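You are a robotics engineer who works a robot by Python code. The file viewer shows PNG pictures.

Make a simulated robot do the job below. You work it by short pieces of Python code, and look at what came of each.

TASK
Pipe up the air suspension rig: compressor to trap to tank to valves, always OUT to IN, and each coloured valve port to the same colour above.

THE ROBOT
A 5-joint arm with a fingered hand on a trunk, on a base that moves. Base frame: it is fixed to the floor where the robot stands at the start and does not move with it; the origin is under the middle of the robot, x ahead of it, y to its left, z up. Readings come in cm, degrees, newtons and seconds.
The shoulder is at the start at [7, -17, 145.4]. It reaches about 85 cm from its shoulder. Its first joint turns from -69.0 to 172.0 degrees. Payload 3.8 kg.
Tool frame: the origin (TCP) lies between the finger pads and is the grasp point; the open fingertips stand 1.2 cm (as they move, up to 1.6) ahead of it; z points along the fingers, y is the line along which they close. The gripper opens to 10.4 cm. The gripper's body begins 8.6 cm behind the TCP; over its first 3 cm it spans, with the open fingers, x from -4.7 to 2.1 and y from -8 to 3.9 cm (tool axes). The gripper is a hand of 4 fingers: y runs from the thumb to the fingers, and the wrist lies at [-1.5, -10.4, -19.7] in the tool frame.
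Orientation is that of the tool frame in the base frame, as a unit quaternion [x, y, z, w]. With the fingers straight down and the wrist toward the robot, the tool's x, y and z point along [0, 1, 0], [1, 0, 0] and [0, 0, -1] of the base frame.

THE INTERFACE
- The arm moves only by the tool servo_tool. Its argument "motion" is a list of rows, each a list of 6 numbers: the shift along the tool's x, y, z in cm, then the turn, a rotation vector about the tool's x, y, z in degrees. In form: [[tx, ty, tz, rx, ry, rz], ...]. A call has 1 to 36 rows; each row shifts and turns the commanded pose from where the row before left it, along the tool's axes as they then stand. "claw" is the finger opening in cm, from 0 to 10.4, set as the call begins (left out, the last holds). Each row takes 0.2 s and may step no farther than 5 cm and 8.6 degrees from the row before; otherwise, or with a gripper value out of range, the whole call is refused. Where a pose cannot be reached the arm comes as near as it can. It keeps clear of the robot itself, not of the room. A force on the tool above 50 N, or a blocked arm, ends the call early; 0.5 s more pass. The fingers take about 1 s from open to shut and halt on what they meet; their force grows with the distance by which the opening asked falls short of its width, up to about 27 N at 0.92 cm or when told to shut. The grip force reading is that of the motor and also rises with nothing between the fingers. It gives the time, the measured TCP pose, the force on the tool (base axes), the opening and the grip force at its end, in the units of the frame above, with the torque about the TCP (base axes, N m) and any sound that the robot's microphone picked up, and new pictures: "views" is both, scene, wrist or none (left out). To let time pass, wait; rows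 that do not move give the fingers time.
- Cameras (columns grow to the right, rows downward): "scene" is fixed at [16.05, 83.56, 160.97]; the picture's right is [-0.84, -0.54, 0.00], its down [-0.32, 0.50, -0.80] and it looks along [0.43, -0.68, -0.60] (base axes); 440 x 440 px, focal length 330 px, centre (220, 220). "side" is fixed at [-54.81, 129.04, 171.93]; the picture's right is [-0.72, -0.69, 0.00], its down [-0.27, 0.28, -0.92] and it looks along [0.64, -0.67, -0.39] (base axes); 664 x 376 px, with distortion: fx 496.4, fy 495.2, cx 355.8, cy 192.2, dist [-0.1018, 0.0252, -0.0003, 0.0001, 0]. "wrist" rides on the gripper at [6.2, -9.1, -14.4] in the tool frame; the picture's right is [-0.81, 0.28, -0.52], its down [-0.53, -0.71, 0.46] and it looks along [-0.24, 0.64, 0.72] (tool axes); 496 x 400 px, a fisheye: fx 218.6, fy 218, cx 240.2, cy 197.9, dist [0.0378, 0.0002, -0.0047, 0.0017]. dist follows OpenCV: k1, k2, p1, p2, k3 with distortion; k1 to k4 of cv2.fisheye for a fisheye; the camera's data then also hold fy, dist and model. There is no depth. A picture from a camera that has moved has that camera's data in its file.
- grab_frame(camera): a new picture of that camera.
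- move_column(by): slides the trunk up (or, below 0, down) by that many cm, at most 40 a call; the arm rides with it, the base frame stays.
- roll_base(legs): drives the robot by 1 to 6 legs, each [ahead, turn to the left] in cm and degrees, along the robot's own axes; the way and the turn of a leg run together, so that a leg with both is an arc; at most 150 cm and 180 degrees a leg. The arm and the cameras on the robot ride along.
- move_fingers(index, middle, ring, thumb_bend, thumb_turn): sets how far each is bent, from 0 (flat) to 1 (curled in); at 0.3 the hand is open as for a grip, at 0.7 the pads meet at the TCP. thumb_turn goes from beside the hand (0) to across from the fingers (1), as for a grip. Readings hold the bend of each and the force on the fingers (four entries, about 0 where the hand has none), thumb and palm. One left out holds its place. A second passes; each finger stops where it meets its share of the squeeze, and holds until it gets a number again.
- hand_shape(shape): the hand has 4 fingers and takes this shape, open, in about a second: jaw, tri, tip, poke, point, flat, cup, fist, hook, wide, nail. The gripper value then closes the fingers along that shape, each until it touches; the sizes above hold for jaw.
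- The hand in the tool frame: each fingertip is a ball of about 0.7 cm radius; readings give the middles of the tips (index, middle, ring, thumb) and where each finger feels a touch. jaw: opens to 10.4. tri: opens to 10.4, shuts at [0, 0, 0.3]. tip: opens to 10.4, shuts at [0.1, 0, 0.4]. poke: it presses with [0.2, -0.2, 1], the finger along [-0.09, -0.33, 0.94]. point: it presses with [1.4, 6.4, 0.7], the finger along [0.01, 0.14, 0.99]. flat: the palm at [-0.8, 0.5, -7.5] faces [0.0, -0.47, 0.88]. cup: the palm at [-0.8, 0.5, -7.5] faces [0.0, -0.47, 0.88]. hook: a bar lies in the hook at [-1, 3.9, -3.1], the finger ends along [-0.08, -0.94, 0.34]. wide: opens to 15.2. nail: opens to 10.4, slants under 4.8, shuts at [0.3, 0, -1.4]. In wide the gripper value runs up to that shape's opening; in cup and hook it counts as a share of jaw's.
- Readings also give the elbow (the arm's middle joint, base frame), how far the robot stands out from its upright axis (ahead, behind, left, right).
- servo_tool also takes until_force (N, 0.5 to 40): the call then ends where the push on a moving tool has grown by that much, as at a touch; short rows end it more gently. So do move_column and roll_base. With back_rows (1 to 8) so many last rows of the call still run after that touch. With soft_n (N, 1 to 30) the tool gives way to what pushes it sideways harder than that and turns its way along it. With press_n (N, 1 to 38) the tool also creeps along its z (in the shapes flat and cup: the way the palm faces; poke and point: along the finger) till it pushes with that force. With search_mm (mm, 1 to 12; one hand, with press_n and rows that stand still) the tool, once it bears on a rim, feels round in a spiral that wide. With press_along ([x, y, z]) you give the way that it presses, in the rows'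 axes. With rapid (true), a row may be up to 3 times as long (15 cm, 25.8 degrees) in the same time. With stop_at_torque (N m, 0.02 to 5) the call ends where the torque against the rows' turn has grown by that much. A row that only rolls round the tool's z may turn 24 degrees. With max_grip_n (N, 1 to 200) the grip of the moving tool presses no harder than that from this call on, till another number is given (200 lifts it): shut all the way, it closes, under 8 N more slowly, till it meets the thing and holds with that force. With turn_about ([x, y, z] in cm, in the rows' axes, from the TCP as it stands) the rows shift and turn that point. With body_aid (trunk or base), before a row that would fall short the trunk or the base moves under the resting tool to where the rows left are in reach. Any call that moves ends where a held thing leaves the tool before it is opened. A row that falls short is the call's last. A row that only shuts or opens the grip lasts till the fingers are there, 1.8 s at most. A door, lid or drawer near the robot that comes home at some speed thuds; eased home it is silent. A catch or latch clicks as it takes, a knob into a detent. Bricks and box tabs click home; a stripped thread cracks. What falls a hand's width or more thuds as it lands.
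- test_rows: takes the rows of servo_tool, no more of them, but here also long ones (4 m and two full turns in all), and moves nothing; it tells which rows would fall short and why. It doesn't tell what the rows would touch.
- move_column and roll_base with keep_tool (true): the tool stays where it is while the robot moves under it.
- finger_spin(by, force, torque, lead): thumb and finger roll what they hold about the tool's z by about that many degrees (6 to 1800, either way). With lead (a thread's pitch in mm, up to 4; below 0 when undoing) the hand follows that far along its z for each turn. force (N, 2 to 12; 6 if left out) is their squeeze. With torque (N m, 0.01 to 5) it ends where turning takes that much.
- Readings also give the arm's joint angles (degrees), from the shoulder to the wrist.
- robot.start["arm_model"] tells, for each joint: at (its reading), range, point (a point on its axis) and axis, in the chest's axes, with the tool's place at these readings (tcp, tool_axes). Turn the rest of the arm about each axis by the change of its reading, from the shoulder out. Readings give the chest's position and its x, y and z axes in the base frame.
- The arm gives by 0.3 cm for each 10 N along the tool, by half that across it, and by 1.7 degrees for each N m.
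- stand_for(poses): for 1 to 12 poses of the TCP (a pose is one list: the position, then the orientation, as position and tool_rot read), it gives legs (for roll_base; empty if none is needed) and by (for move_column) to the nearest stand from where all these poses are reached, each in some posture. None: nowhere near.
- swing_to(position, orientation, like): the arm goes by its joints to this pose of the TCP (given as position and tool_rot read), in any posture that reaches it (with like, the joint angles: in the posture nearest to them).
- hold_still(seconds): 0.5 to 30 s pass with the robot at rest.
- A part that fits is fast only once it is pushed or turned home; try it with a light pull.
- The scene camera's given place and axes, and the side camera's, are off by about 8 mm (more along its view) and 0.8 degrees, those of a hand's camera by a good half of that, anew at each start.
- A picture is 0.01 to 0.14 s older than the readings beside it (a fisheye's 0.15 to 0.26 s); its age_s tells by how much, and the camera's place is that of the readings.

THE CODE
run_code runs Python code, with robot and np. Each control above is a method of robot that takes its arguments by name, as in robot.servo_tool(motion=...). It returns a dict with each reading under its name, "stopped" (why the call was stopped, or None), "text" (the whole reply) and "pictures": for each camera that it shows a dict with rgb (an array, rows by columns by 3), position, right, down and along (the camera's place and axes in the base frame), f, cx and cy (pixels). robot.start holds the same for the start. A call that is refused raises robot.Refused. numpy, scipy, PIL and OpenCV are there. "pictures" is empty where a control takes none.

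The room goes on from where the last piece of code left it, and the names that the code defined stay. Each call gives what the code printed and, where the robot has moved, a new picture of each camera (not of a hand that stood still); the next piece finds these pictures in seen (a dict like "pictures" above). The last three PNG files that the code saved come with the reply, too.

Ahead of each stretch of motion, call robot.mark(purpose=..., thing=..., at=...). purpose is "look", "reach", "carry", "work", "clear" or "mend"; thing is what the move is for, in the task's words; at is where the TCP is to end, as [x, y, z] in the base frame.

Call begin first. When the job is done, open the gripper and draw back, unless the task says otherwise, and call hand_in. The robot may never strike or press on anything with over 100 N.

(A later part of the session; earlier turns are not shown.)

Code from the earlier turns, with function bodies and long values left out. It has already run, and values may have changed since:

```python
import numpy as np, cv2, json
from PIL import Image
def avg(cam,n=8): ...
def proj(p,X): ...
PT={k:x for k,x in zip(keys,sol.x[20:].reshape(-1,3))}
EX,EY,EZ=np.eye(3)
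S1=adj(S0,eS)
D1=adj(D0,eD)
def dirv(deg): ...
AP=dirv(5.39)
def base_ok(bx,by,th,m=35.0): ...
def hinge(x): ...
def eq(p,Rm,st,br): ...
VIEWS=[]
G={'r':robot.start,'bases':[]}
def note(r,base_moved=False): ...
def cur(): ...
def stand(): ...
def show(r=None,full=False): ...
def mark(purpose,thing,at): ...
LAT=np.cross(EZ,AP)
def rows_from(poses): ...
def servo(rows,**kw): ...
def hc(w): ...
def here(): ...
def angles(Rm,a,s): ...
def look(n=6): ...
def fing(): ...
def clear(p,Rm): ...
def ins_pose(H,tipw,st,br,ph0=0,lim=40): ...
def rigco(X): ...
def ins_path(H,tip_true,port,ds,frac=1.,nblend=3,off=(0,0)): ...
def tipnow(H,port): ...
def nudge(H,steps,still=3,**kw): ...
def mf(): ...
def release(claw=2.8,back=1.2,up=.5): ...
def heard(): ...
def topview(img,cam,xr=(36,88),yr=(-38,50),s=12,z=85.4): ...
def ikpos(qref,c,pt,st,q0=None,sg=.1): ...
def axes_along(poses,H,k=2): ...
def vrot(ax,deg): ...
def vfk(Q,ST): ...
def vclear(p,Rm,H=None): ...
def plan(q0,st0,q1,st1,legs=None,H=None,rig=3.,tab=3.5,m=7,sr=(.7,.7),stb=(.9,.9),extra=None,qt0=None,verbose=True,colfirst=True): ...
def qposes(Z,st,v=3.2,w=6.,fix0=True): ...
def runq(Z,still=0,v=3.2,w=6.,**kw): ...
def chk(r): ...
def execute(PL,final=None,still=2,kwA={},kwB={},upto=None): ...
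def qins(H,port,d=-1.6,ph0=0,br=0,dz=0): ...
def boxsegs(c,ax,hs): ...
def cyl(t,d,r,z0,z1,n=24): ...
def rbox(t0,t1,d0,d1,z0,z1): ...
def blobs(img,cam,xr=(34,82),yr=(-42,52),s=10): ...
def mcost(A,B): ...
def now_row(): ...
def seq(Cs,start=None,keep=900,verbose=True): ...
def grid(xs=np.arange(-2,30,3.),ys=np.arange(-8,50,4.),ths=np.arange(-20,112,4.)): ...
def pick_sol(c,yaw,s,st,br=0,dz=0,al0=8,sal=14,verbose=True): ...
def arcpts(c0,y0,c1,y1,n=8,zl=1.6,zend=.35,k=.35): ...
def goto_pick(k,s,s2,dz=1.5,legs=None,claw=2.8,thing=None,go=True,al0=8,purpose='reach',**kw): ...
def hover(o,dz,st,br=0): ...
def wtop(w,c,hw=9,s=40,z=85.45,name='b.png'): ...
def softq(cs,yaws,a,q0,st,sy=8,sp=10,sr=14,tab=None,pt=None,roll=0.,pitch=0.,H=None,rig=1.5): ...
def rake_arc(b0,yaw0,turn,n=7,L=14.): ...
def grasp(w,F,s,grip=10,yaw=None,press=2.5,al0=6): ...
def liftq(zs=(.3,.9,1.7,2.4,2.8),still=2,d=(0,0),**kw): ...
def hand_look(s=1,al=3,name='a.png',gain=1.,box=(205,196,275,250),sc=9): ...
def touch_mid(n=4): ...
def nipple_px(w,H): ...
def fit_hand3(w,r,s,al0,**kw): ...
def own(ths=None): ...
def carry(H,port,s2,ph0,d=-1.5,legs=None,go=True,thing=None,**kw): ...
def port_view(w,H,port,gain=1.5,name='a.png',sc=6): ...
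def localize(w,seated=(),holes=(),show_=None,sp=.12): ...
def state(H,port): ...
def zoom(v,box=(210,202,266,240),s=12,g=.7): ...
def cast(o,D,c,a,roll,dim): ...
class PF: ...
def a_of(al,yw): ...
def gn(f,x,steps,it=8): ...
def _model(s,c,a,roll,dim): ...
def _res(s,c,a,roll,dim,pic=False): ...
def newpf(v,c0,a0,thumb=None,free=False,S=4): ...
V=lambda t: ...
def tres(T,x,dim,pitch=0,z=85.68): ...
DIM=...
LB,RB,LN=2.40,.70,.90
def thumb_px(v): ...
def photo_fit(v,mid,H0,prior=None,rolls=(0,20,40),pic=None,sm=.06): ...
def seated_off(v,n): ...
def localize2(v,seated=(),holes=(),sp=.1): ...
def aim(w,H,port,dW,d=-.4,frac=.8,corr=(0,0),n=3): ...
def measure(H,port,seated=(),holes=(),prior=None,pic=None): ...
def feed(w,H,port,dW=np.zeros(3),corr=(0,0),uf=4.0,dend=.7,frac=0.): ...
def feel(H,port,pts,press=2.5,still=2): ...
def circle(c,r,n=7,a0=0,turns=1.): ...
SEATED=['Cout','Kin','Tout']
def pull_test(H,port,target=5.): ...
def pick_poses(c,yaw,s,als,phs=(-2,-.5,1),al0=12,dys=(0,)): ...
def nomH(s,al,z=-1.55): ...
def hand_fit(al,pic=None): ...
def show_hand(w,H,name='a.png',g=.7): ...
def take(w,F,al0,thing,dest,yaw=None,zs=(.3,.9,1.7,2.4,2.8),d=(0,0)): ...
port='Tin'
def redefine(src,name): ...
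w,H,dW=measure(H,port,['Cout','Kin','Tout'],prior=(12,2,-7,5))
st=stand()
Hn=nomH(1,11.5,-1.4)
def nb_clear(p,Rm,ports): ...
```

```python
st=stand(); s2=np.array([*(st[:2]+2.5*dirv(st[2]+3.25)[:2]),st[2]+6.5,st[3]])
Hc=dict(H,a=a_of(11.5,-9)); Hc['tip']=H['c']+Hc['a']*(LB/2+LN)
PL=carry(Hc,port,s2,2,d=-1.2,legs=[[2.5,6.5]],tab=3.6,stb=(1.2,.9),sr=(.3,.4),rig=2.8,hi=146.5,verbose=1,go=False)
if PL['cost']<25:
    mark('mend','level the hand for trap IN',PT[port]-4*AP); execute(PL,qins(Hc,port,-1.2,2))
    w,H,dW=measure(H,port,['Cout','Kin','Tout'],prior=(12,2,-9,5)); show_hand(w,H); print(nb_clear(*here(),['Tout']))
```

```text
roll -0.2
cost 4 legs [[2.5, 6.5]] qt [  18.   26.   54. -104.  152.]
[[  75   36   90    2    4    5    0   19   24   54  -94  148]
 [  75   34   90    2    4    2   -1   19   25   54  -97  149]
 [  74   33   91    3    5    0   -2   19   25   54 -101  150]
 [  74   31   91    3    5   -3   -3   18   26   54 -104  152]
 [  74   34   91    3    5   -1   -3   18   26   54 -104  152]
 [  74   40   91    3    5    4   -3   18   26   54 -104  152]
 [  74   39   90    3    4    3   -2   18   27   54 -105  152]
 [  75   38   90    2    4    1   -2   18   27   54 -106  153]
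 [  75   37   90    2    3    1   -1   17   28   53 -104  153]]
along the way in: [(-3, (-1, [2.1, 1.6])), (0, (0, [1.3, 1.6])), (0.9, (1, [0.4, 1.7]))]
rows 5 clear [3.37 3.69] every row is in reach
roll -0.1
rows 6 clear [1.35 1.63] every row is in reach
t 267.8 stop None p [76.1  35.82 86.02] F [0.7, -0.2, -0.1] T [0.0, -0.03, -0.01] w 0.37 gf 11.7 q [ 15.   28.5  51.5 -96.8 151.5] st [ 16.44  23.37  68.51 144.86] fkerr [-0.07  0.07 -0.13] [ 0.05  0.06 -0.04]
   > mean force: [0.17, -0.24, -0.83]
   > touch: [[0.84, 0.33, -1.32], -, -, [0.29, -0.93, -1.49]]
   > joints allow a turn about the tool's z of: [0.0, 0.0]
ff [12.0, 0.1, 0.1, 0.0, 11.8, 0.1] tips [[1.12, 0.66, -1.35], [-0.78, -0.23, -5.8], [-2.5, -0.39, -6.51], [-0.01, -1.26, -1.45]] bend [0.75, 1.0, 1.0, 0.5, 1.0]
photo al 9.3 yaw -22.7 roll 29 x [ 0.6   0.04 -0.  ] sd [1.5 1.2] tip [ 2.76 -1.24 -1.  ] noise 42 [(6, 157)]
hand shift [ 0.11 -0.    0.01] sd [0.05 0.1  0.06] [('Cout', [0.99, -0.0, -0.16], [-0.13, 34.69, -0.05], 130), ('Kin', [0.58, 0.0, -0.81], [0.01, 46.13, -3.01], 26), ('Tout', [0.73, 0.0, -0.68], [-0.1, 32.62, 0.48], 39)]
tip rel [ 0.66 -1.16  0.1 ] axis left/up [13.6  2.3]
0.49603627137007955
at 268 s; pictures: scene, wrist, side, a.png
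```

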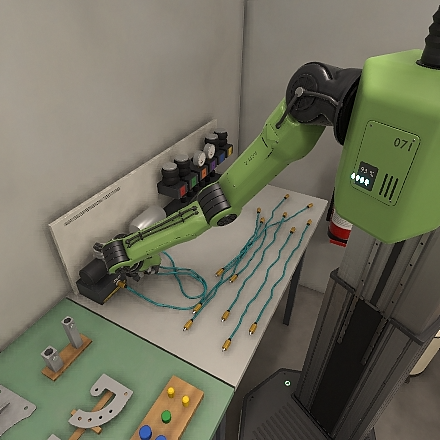

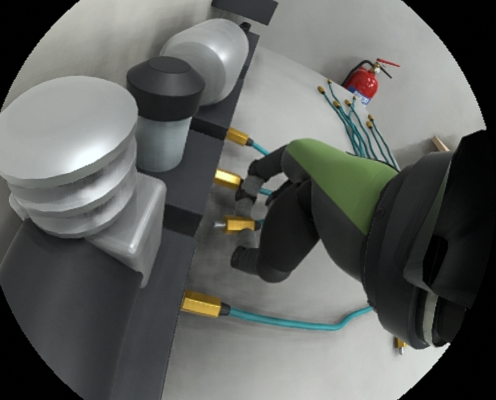

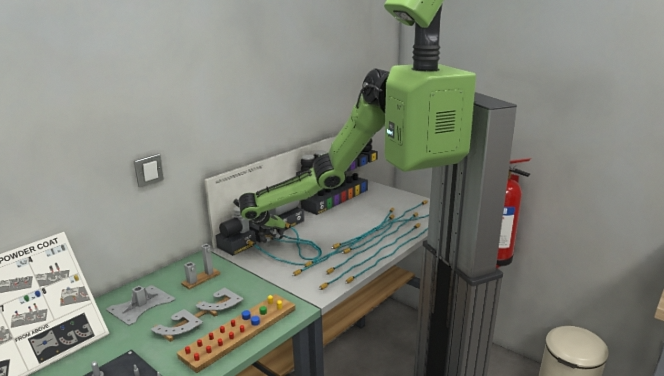

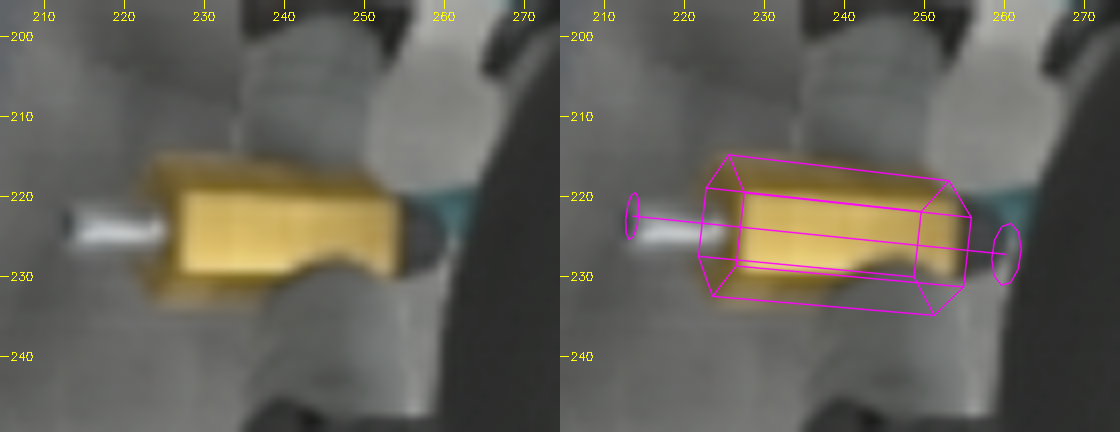

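```python
mid=touch_mid(1); mid[0]=.55; print(mid)
def thumb_px(v): return G.get('thumb',(244.3,237.0,12.6))
G['thumb']=(246.5,239,12.6)
H=photo_fit(w,mid,dict(H,al=11,yaw=-28),prior=(11,2,-28,10),rolls=(20,30,40)); show_hand(w,H)
print('tip rel',np.round(rigco(w['tp']+w['tR']@H['tip']+dW)-rigco(PT[port]),2),'axis left/up',np.round(np.degrees(np.arcsin([(w['tR']@H['a'])@LAT,(w['tR']@H['a'])[2]])),1))
for yw in (-9,-13,-17,-21):
    Hy=dict(H,a=a_of(H['al'],yw)); o=ins_pose(Hy,PT[port]+.3*AP,stand(),0,2); print(yw,round(o[2],1),np.round(eq(o[0],o[1],stand(),0)[1]),np.round(clear(o[0],o[1]),2),round(nb_clear(o[0],o[1],['Tout']),2),round(nb_clear(o[0],o[1],['Cout']),2))
```

```text
[ 0.55 -0.3  -1.41]
photo al 9.3 yaw -27.8 roll 32 x [0.37 0.06 0.04] sd [1.4 1.1] tip [ 2.7  -1.4  -1.01] noise 37 [(7, 121), (7, 118), (7, 119)]
tip rel [ 0.82 -1.19  0.1 ] axis left/up [18.7  2.1]
-9 -1.3 [ 19.  30.  43. -94. 148.] [0.99 1.58] -0.02 2.59
-13 -1.7 [ 22.  29.  38. -94. 150.] [0.84 1.56] 0.22 2.42
-17 -1.9 [ 26.  29.  32. -93. 153.] [0.61 1.54] 0.47 2.27
-21 -1.9 [ 30.  29.  25. -91. 155.] [0.36 1.54] 0.64 2.15
at 268 s; pictures: a.png
```

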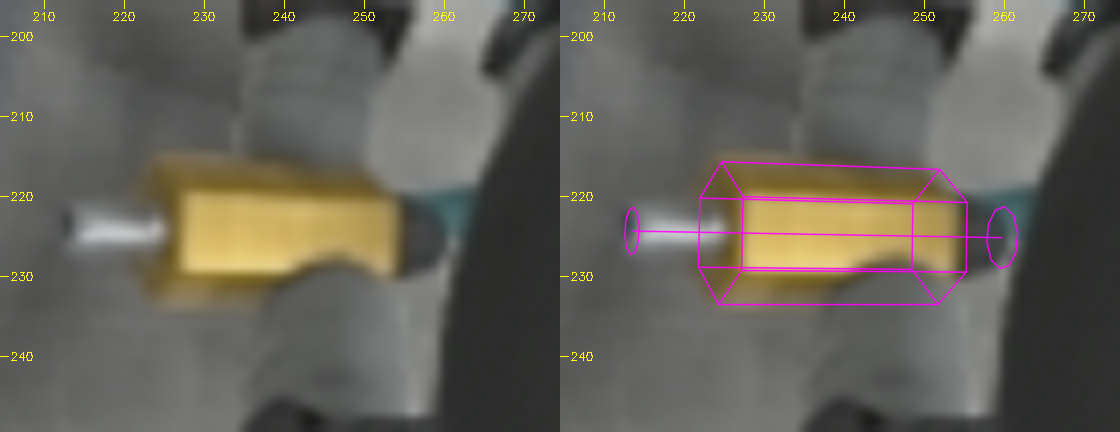

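```python
mark('work','plug into Tin',PT[port]-3*AP)
aim(w,H,port,dW,d=-.45,frac=.38,corr=(-.03,0),n=4); fing()
w=look(10); mid=touch_mid(1); mid[0]=.55; H=photo_fit(w,mid,H,prior=(10,2,-28,10),rolls=(32,)); dW=localize2(w,['Cout','Kin','Tout']); show_hand(w,H)
print('tip rel',np.round(rigco(w['tp']+w['tR']@H['tip']+dW)-rigco(PT[port]),2),'axis left/up',np.round(np.degrees(np.arcsin([(w['tR']@H['a'])@LAT,(w['tR']@H['a'])[2]])),1),mf())
```

```text
clear [0.89 1.43] [ 22.  29.  40. -96. 154.]
ff [12.8, 0.1, 0.1, 0.1, 12.9, 0.0] tips [[0.58, 0.87, -1.27], [-0.78, -0.23, -5.8], [-2.5, -0.39, -6.51], [0.41, -1.33, -1.53]] bend [0.75, 1.0, 1.0, 0.5, 1.0]
photo al 9.0 yaw -15.1 roll 37 x [ 0.54 -0.01  0.01] sd [1.8 2. ] tip [ 3.07 -0.86 -1.01] noise 43 [(10, 164)]
hand shift [ 0.1  -0.   -0.01] sd [0.04 0.1  0.06] [('Cout', [0.99, 0.0, -0.12], [-0.11, 35.02, -1.15], 399), ('Kin', [0.59, 0.0, -0.81], [-0.02, 50.43, -2.48], 111), ('Tout', [0.74, -0.0, -0.67], [-0.11, 35.13, 0.27], 268)]
tip rel [-0.56 -0.26  0.09] axis left/up [-0.9  1.8] [-0.62  0.48 -0.12]
at 269 s; pictures: scene, wrist, side, a.png
```

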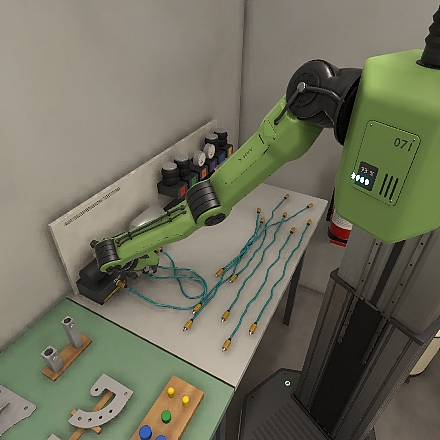

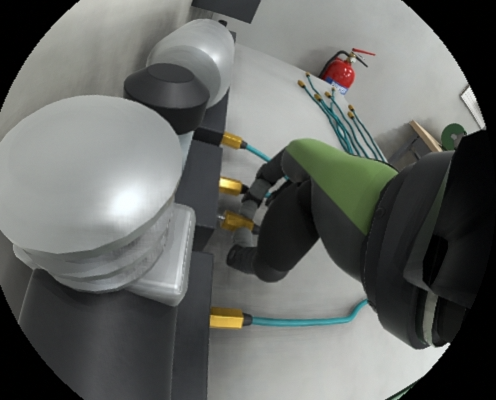

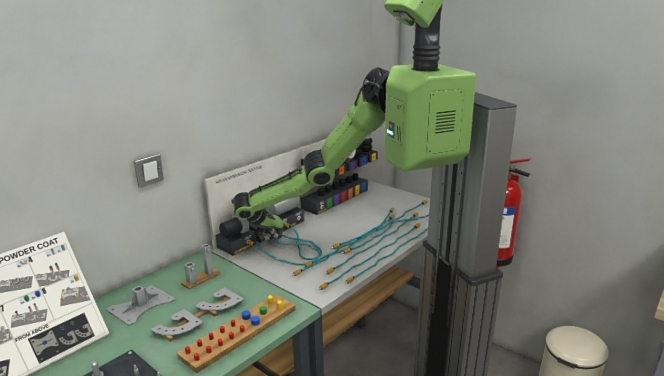

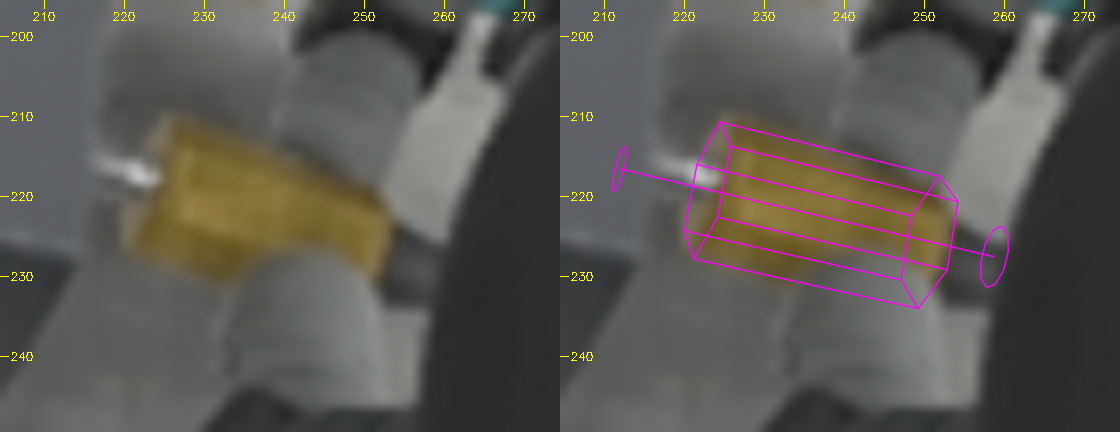

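```python
def thumb_px(v):
    r=[r_ for v_,r_ in VIEWS if v_ is v][0]; u=proj(hc(v),v['tp']+v['tR']@np.array(r['fingertips'][3])); return (.6*u[0]+.4*243.5+.6,.5*u[1]+.5*236.5,12.8)
_newpf=newpf
def newpf(v,c0,a0,thumb=None,free=False,S=4):
    pf=_newpf(v,c0,a0,thumb,free,S)
    cam=hc(v); o=rigco(cam['position']); cw=rigco(v['tp']+v['tR']@c0)
    if o[1]>-.3 and cw[1]>-5:
        zt=90.0 if cw[2]<94 else 102.0; D=(pf.D.reshape(pf.sh[0],pf.S,pf.sh[1],pf.S,3).mean((1,3)))@v['tR'].T
        hid=o[1]+(zt-o[2])/D[...,2]*(D@AP)>-.16
        pf.mc&=~hid; pf.ml&=~hid
    return pf
def refit(w,H,prior_al,yaws=(-2,-10,-18,-26),sal=2):
    r=G['r']; tp=np.array(r['fingertips']); mid=touch_mid(5); mid[:2]=.5*mid[:2]+.25*(tp[0]+tp[3])[:2]+[0,.0]
    G['pn']=20.; best=None
    for yw in yaws:
        a0=a_of(prior_al,yw); d0=(H['c']-mid)@H['a']; pf=newpf(w,mid+a0*d0,a0,thumb=thumb_px(w),S=3) if best is None else pf
        for dy in(-.1,0,.1):
            for dx in(-.15,0,.15):
                c_=mid+a0*(d0+dx)+dy*EY; cst=(pf.res(c_,a0,H.get('roll',30),DIM)**2).sum()
                if best is None or cst<best[0]: best=(cst,c_,a0,yw)
    return photo_fit(w,mid,dict(H,c=best[1],a=best[2],al=prior_al,yaw=best[3]),prior=(prior_al,sal,best[3],10),rolls=(H['roll'],) if 'roll' in H else (0,20,40))
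def report(w,H,dW,port): print('tip rel',np.round(rigco(w['tp']+w['tR']@H['tip']+dW)-rigco(PT[port]),2),'axis left/up',np.round(np.degrees(np.arcsin([(w['tR']@H['a'])@LAT,(w['tR']@H['a'])[2]])),1),'F',np.round(mf(),1))
def measure(H,port,al,holes=(),yaws=(0,-5,-10,-15,-21,-28),sal=2):
    w=look(10); H=refit(w,H,al,yaws,sal); dW=localize2(w,SEATED,holes); report(w,H,dW,port); show_hand(w,H); G['dW']=w['tp']+w['tR']@H['tip']+dW-(lambda p,Rm:p+Rm@H['tip'])(*here()); return w,H,dW
w,H,dW=measure(H,port,10.5)
```

```text
photo al 9.6 yaw -10.8 roll 41 x [0.67 0.02 0.01] sd [1.6 1.5] tip [ 3.09 -0.71 -0.96] noise 23 [(9, 47)]
hand shift [ 0.1 -0.   0. ] sd [0.04 0.1  0.06] [('Cout', [0.99, 0.0, -0.12], [-0.1, 34.8, -1.14], 409), ('Kin', [0.59, 0.0, -0.81], [-0.0, 50.4, -2.62], 106), ('Tout', [0.74, -0.0, -0.67], [-0.1, 35.67, 0.44], 296)]
tip rel [-0.72 -0.28  0.06] axis left/up [-5.3  1.4] F [-0.6  0.5 -0.1]
at 270 s; pictures: a.png
```

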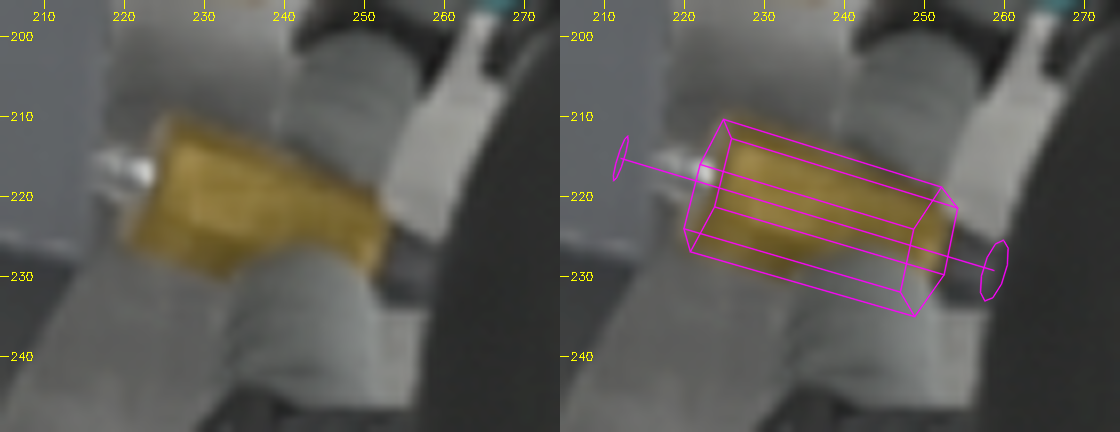

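```python
print(nb_clear(*here(),['Tout']))
aim(w,H,port,dW,d=-.35,frac=.7,corr=(0,0),n=3); fing()
w,H,dW=measure(H,port,10.5); print(nb_clear(*here(),['Tout']))
```

```text
0.32408455107572964
clear [0.93 1.47] [ 20.  28.  43. -96. 151.]
ff [13.0, 0.0, 0.1, 0.0, 12.8, 0.1] tips [[0.58, 0.87, -1.27], [-0.78, -0.23, -5.8], [-2.5, -0.39, -6.51], [0.41, -1.33, -1.53]] bend [0.75, 1.0, 1.0, 0.5, 1.0]
photo al 8.1 yaw -11.6 roll 38 x [ 0.67  0.02 -0.  ] sd [1.5 1.5] tip [ 3.11 -0.75 -1.01] noise 24 [(8, 50)]
hand shift [0.07 0.   0.03] sd [0.05 0.1  0.06] [('Cout', [0.99, 0.0, -0.16], [-0.09, 36.12, -0.41], 405), ('Kin', [0.57, 0.0, -0.82], [0.03, 48.62, -2.24], 55), ('Tout', [0.73, 0.0, -0.69], [-0.06, 35.26, 0.79], 253)]
tip rel [-0.01 -0.35  0.04] axis left/up [-0.7  1.7] F [-0.3  0.  -0.5]
0.566909798978649
at 271 s; pictures: scene, wrist, side, a.png
```

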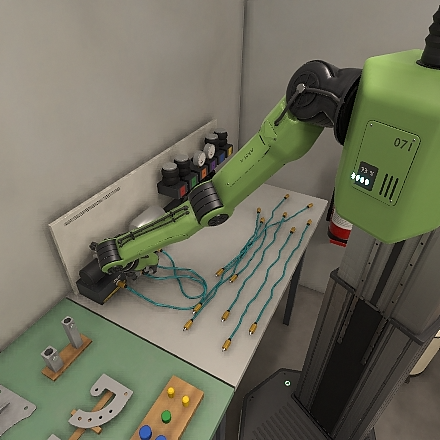

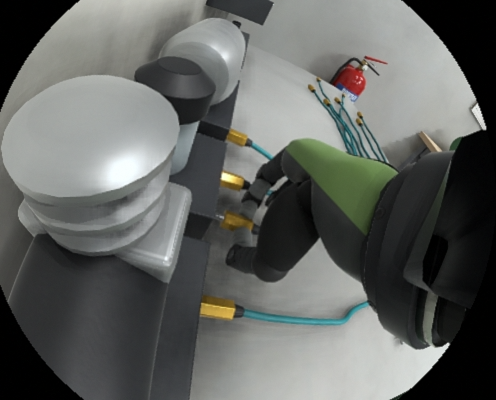

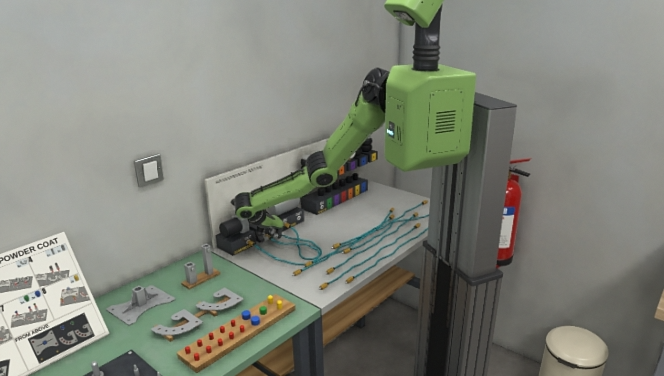

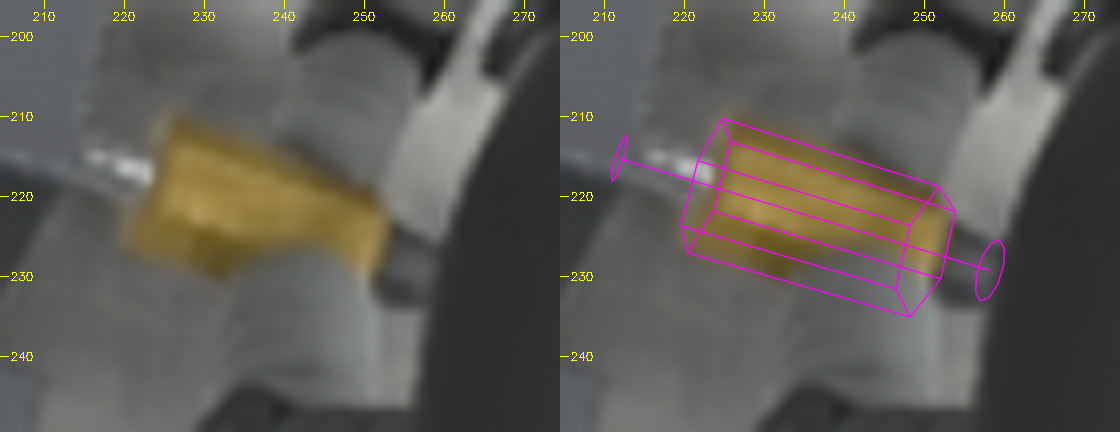

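```python
def feed(w,H,port,dW=np.zeros(3),corr=(0,0),uf=3.5,dend=.8,frac=0.):
    tt=w['tp']+w['tR']@H['tip']+dW; e=rigco(tt)-rigco(PT[port]); n=3 if e[1]<-.7 else 2 if e[1]<-.45 else 1
    ds=list(np.linspace(e[1],max(-.3,e[1]+.1),n+1)[1:]); ds+=list(np.arange(ds[-1]+.14,dend,.14))
    poses=ins_path(H,tt,port,ds,frac=frac,off=corr,nblend=n); G['dW']=tt-(lambda p,Rm:p+Rm@H['tip'])(*here()); print('clear',np.array([clear(*x) for x in poses]).min(0))
    mark('work','plug into '+port,poses[-1][0])
    servo(rows_from(poses)+[[0]*6]*2,until_force=uf,back_rows=2); state(H,port); print([l for l in G['r']['text'].split('\n') if 'row' in l],len(poses)-1)
feed(w,H,port,dW,corr=(0,0)); fing()
w2=look(); Image.fromarray(zoom(w2,(200,190,270,250),10)).save('a.png')
```

```text
clear [0.58 1.39]
t 274.5 None | tip [-0.03  0.05  0.11] F lat/in/up [-0.4 -0.5  0.2] gf 13.6 w 0.38 [] [0.32, 0.51, -1.34] [0.27, -0.73, -1.51]
['a touch in row 6; it went on from row 9'] 8
ff [15.8, 0.0, 0.0, 0.0, 15.5, 0.0] tips [[0.4, 0.83, -1.28], [-0.78, -0.23, -5.8], [-2.6, -0.27, -6.46], [0.29, -1.33, -1.43]] bend [0.75, 1.0, 1.0, 0.5, 1.0]
at 275 s; pictures: scene, wrist, side, a.png
```

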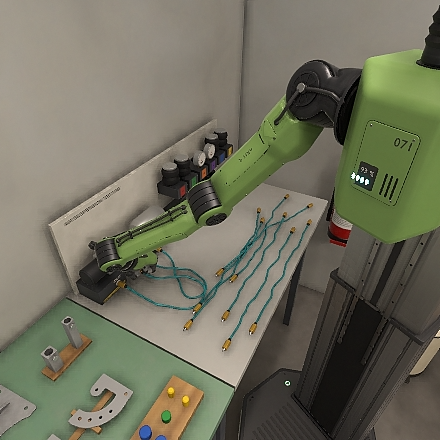

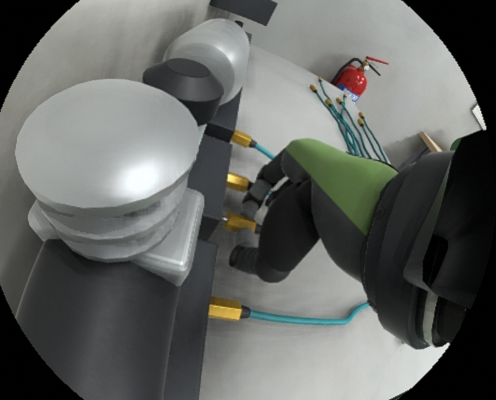

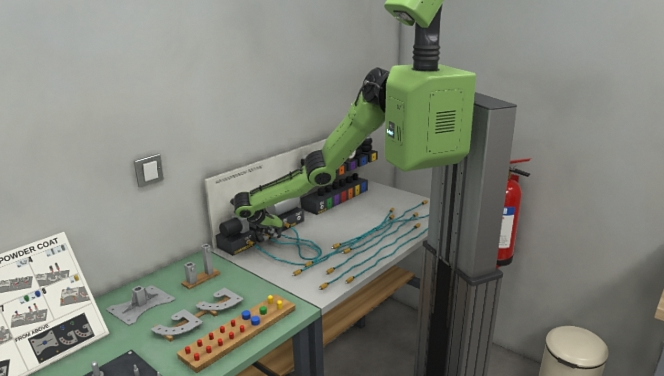

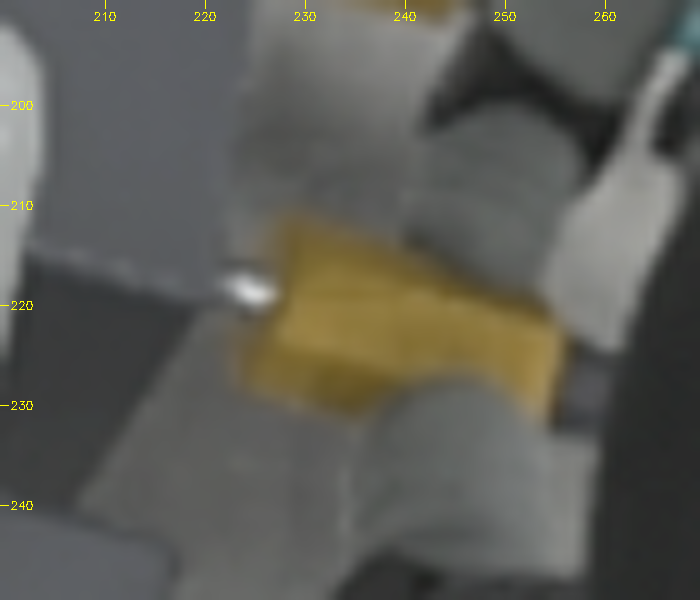

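```python
w,H,dW=measure(H,port,9.5)
e=rigco(w['tp']+w['tR']@H['tip']+dW)-rigco(PT[port]); cc=(-e[0]-.04,-e[2])
feel(H,port,[(cc[0]*.6,cc[1]*.6),cc,cc]+circle(cc,.17,6,90)+[cc]); fing()
w2=look(); Image.fromarray(zoom(w2,(200,190,270,250),10)).save('b.png')
```

```text
photo al 8.9 yaw -4.1 roll 36 x [ 0.52  0.03 -0.02] sd [1.6 1.7] tip [ 2.94 -0.38 -1.  ] noise 17 [(9, 26)]
hand shift [ 0.07  0.   -0.04] sd [0.05 0.1  0.06] [('Cout', [0.99, 0.0, -0.16], [-0.08, 35.16, -0.33], 352), ('Kin', [0.57, 0.0, -0.82], [-0.04, 49.01, -2.05], 114), ('Tout', [0.73, 0.0, -0.69], [-0.1, 36.38, 0.57], 327)]
tip rel [-0.38 -0.15 -0.06] axis left/up [-8.3  1. ] F [-0.4 -0.5  0.2]
t 278.5 None | tip [-0.23  0.2  -0.14] F lat/in/up [-1.3 -2.2 -0.6] gf 20.4 w 0.27 [] [0.6, 0.44, -1.31] [0.47, -0.67, -1.42]
[]
ff [13.7, 0.1, 0.1, 0.0, 11.8, 0.0] tips [[0.72, 0.76, -1.32], [-0.75, -0.22, -6.04], [-2.53, -0.4, -6.66], [0.2, -1.09, -1.53]] bend [0.75, 1.0, 1.0, 0.5, 1.0]
at 279 s; pictures: scene, wrist, side, a.png, b.png
```

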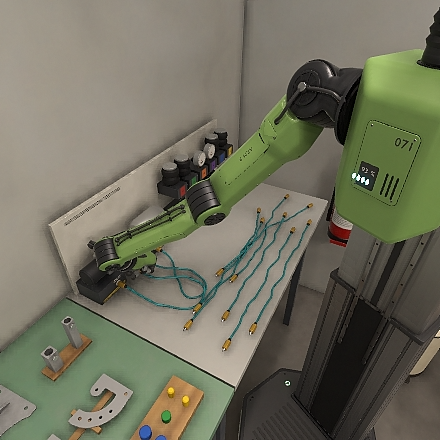

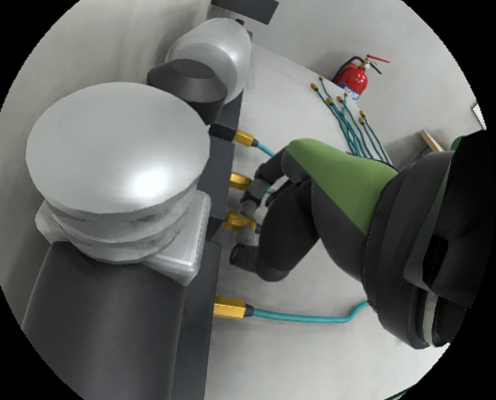

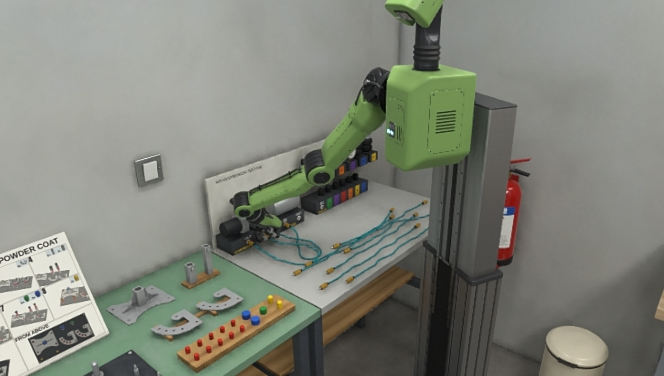

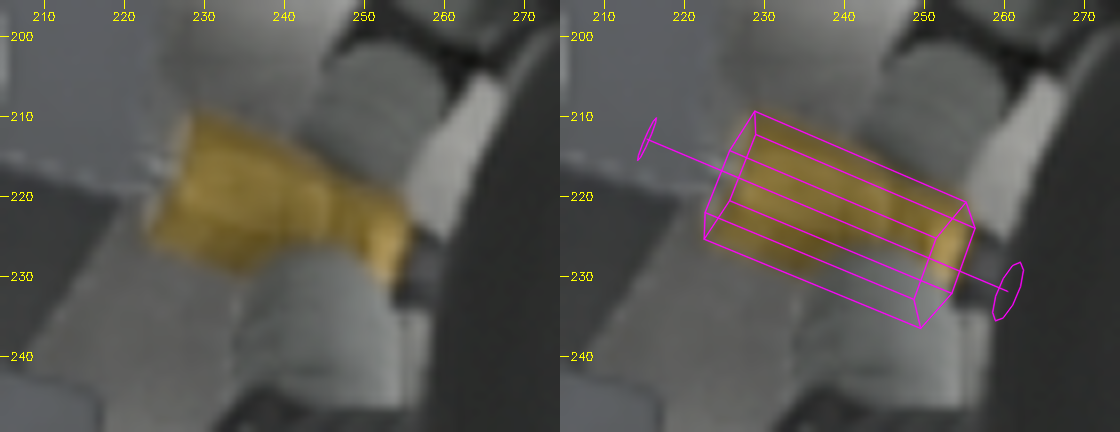

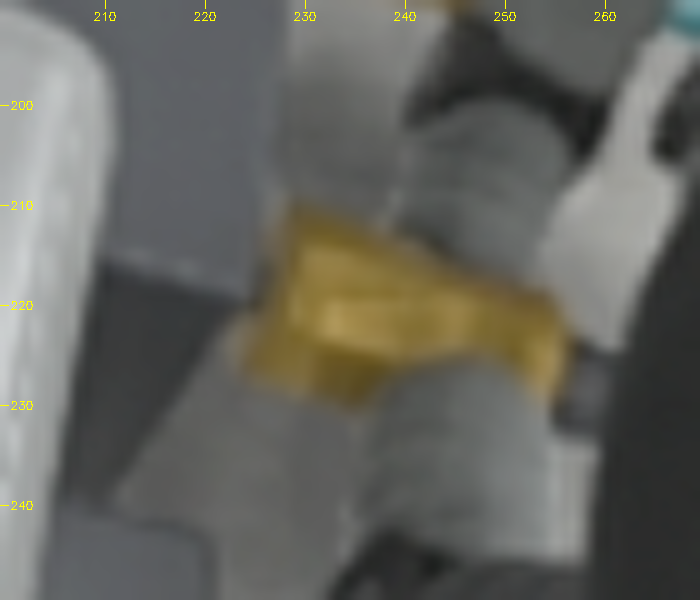

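```python
w,H,dW=measure(H,port,9.5,yaws=(0,-5,-10,-15,-21))
r=note(robot.hold_still(seconds=.5)); fing(); print(mf(),r['grasp_force'],r['grip_width'])
w,H,dW=measure(H,port,9.5,yaws=(0,-5,-10,-15,-21))
```

```text
photo al 7.5 yaw -8.3 roll 37 x [0.3  0.01 0.  ] sd [1.6 2. ] tip [ 2.79 -0.48 -1.05] noise 19 [(8, 32)]
hand shift [ 0.12  0.   -0.  ] sd [0.05 0.1  0.06] [('Cout', [0.99, -0.0, -0.16], [-0.14, 34.9, -0.47], 392), ('Kin', [0.58, -0.0, -0.82], [-0.02, 46.59, -3.42], 90), ('Tout', [0.73, 0.0, -0.68], [-0.09, 37.74, 0.11], 246)]
tip rel [-0.02  0.07 -0.02] axis left/up [-4.2  2.4] F [-1.3 -2.2 -0.6]
ff [14.9, 0.1, 0.0, 0.0, 15.6, 0.1] tips [[0.57, 0.77, -1.27], [-0.75, -0.22, -6.04], [-2.53, -0.33, -6.72], [0.23, -1.12, -1.53]] bend [0.75, 1.0, 1.0, 0.5, 1.0]
[-0.94 -2.02 -0.84] 20.4 0.33
photo al 6.9 yaw -6.9 roll 38 x [0.32 0.03 0.  ] sd [1.4 1.6] tip [ 2.77 -0.41 -1.07] noise 14 [(8, 17)]
hand shift [0.09 0.   0.03] sd [0.05 0.1  0.06] [('Cout', [0.99, 0.0, -0.16], [-0.1, 35.24, -0.39], 372), ('Kin', [0.58, 0.0, -0.82], [0.03, 47.12, -2.2], 110), ('Tout', [0.73, 0.0, -0.69], [-0.05, 37.92, -0.34], 261)]
tip rel [-0.05  0.02 -0.  ] axis left/up [-5.5  3.2] F [-0.9 -2.  -0.8]
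at 279 s; pictures: scene, wrist, side, a.png
```

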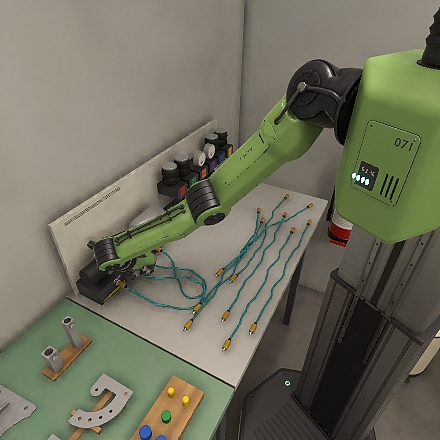

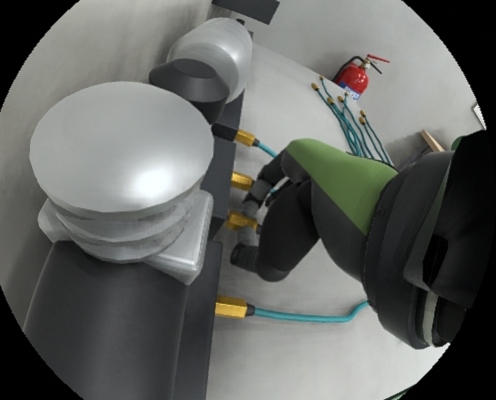

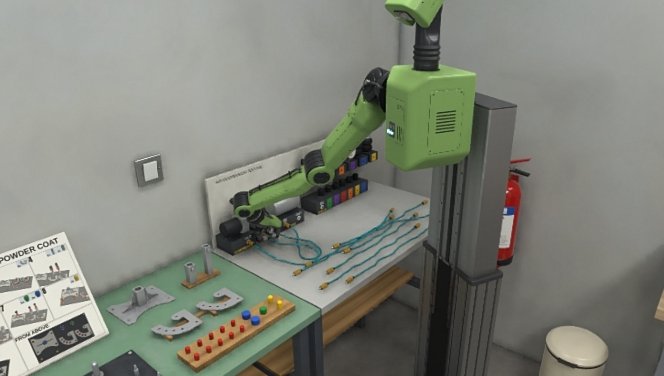

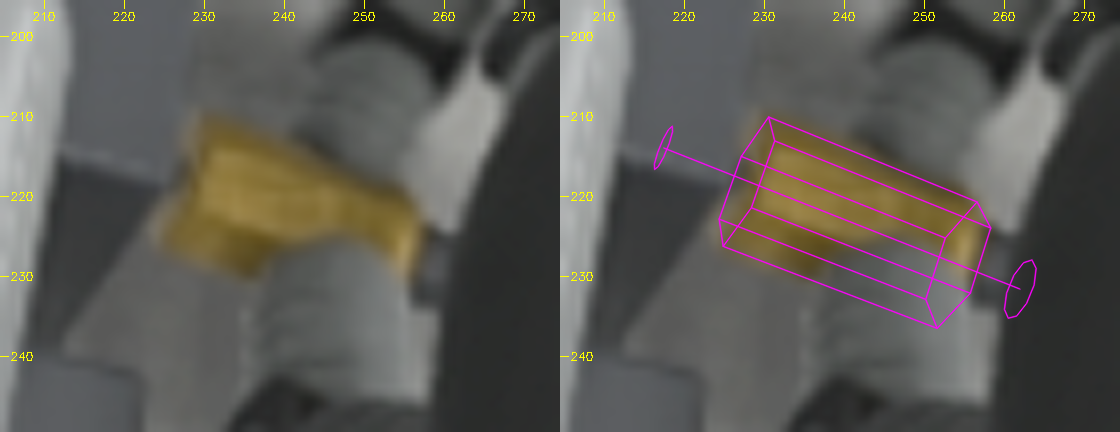

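```python
mark('work','press the plug home in Tin',cur()[0]+1.0*AP)
nudge(H,[(-.17*min(1,i/3),.12*i,-.06*min(1,i/2)+.01*i) for i in range(1,8)],still=2,until_force=9); state(H,port); fing(); print([l for l in G['r']['text'].split('\n') if 'row' in l])
w2=look(); Image.fromarray(zoom(w2,(200,190,270,250),10)).save('b.png')
```

```text
t 281.4 None | tip [-0.29  0.46 -0.09] F lat/in/up [-1.1 -9.6 -1. ] gf 27.1 w 0.27 [] [0.37, 0.55, -1.39] [0.15, -0.66, -1.42]
ff [24.2, 0.0, 0.0, 0.0, 24.6, 0.0] tips [[0.4, 0.8, -1.35], [-0.79, -0.17, -5.9], [-2.56, -0.45, -6.67], [-0.07, -1.11, -1.59]] bend [0.75, 1.0, 1.0, 1.0, 1.0]
[]
at 281 s; pictures: scene, wrist, side, b.png
```

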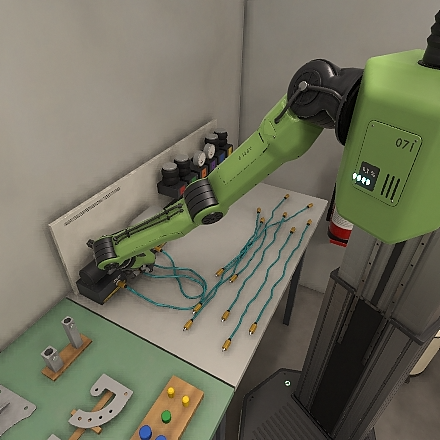

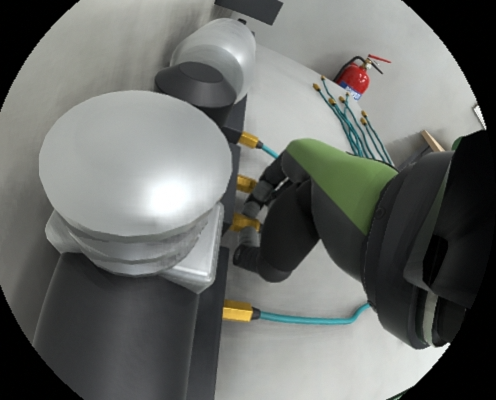

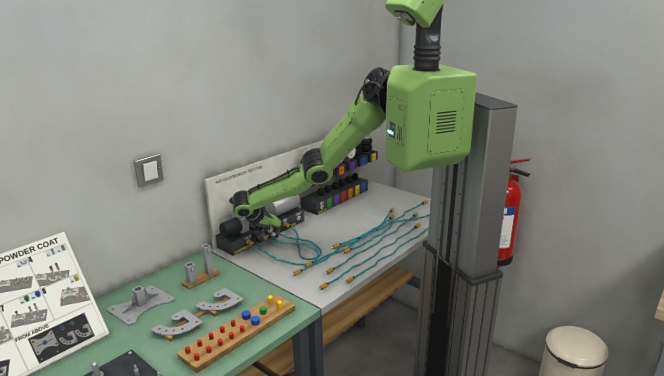

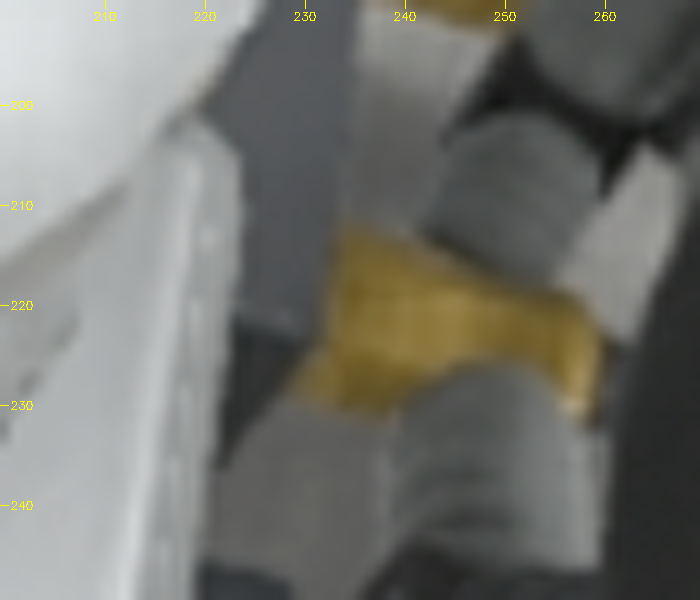

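```python
def home(H,port,n=8,uf=11):
    f=mf(); nudge(H,[(.04*f[0]*min(1,i/2),.12*i,.012*i+.04*f[2]*min(1,i/2)) for i in range(1,n+1)],still=2,until_force=uf); state(H,port); return bool(heard())
def finish(H,port):
    f_=pull_test(H,port)
    if f_<2.5 and tipnow(H,port)[1]>.3: nudge(H,[(0,-.15,0),(0,-.3,0)],still=2); state(H,port); f_=mf()[1]
    if f_>2.5:
        mark('clear','plug in '+port,cur()[0]-1.2*AP+.5*EZ); release(); show(); SEATED.append(port); return True
if home(H,port): finish(H,port)
```

```text
t 283.6 None | tip [-0.22  1.19 -0.06] F lat/in/up [ -0.6 -17.    0.1] gf 27.1 w 0.29 ['heard: snap'] [0.37, 0.57, -1.39] [0.12, -0.76, -1.47]
t 285.1 None | tip [-0.15  0.65  0.21] F lat/in/up [ 0.9  6.5 -1.8] gf 26.7 w 0.31 [] [0.36, 0.49, -1.34] [0.35, -0.73, -1.46]
t 288.4 stop None p [76.49 36.06 86.65] F [0.5, -0.6, -0.2] T [-0.01, 0.01, -0.01] w 2.88 gf 0.1 q [ 19.8  28.6  44.9 -97.9 151.1] st [ 16.43  23.33  68.51 144.88] fkerr [-0.04  0.04 -0.12] [-0.02  0.04  0.02]
   > joints allow a turn about the tool's z of: [0.0, 0.0]
at 288 s; pictures: scene, wrist, side
```

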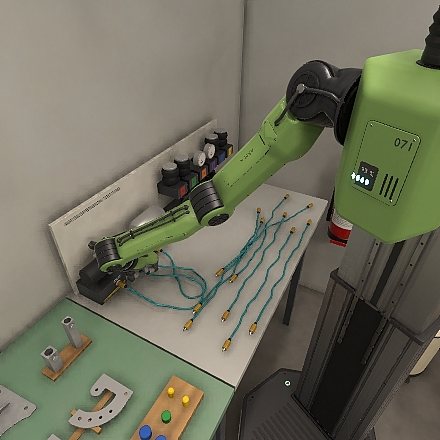

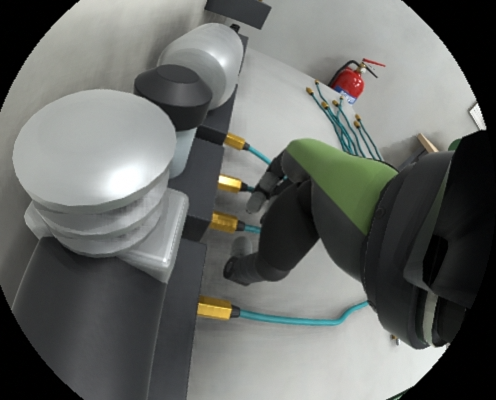

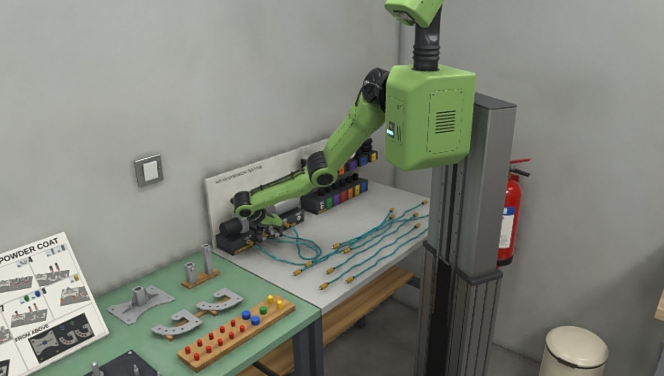

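```python
sc=avg('scene',24); Image.fromarray(topview(sc,S1,s=12)).save('a.png'); print([tuple(np.round(b,1).tolist()) for b in blobs(sc,S1)])
sd_=avg('side',24); Image.fromarray(topview(sd_,D1,xr=(36,76),yr=(-5,50),s=18,z=85.5)).save('b.png')
Image.fromarray(topview(sc,S1,xr=(36,76),yr=(-5,50),s=18,z=85.5)).save('c.png')
```

```text
[(79.5, 43.5, 9.2), (63.0, -15.5, 2.9), (58.8, -10.5, 2.8), (57.9, -31.4, 3.2), (57.4, 21.5, 3.9), (54.9, 36.8, 3.3), (53.7, 42.6, 3.9), (53.0, -18.5, 2.6), (52.2, 21.4, 3.3), (47.1, -30.3, 3.5), (46.9, 34.5, 3.8), (46.6, -11.2, 3.1), (43.2, -19.1, 3.0), (41.9, 41.9, 3.7), (38.6, 34.0, 3.8), (34.8, -21.2, 9.0)]
at 288 s; pictures: a.png, b.png, c.png
```

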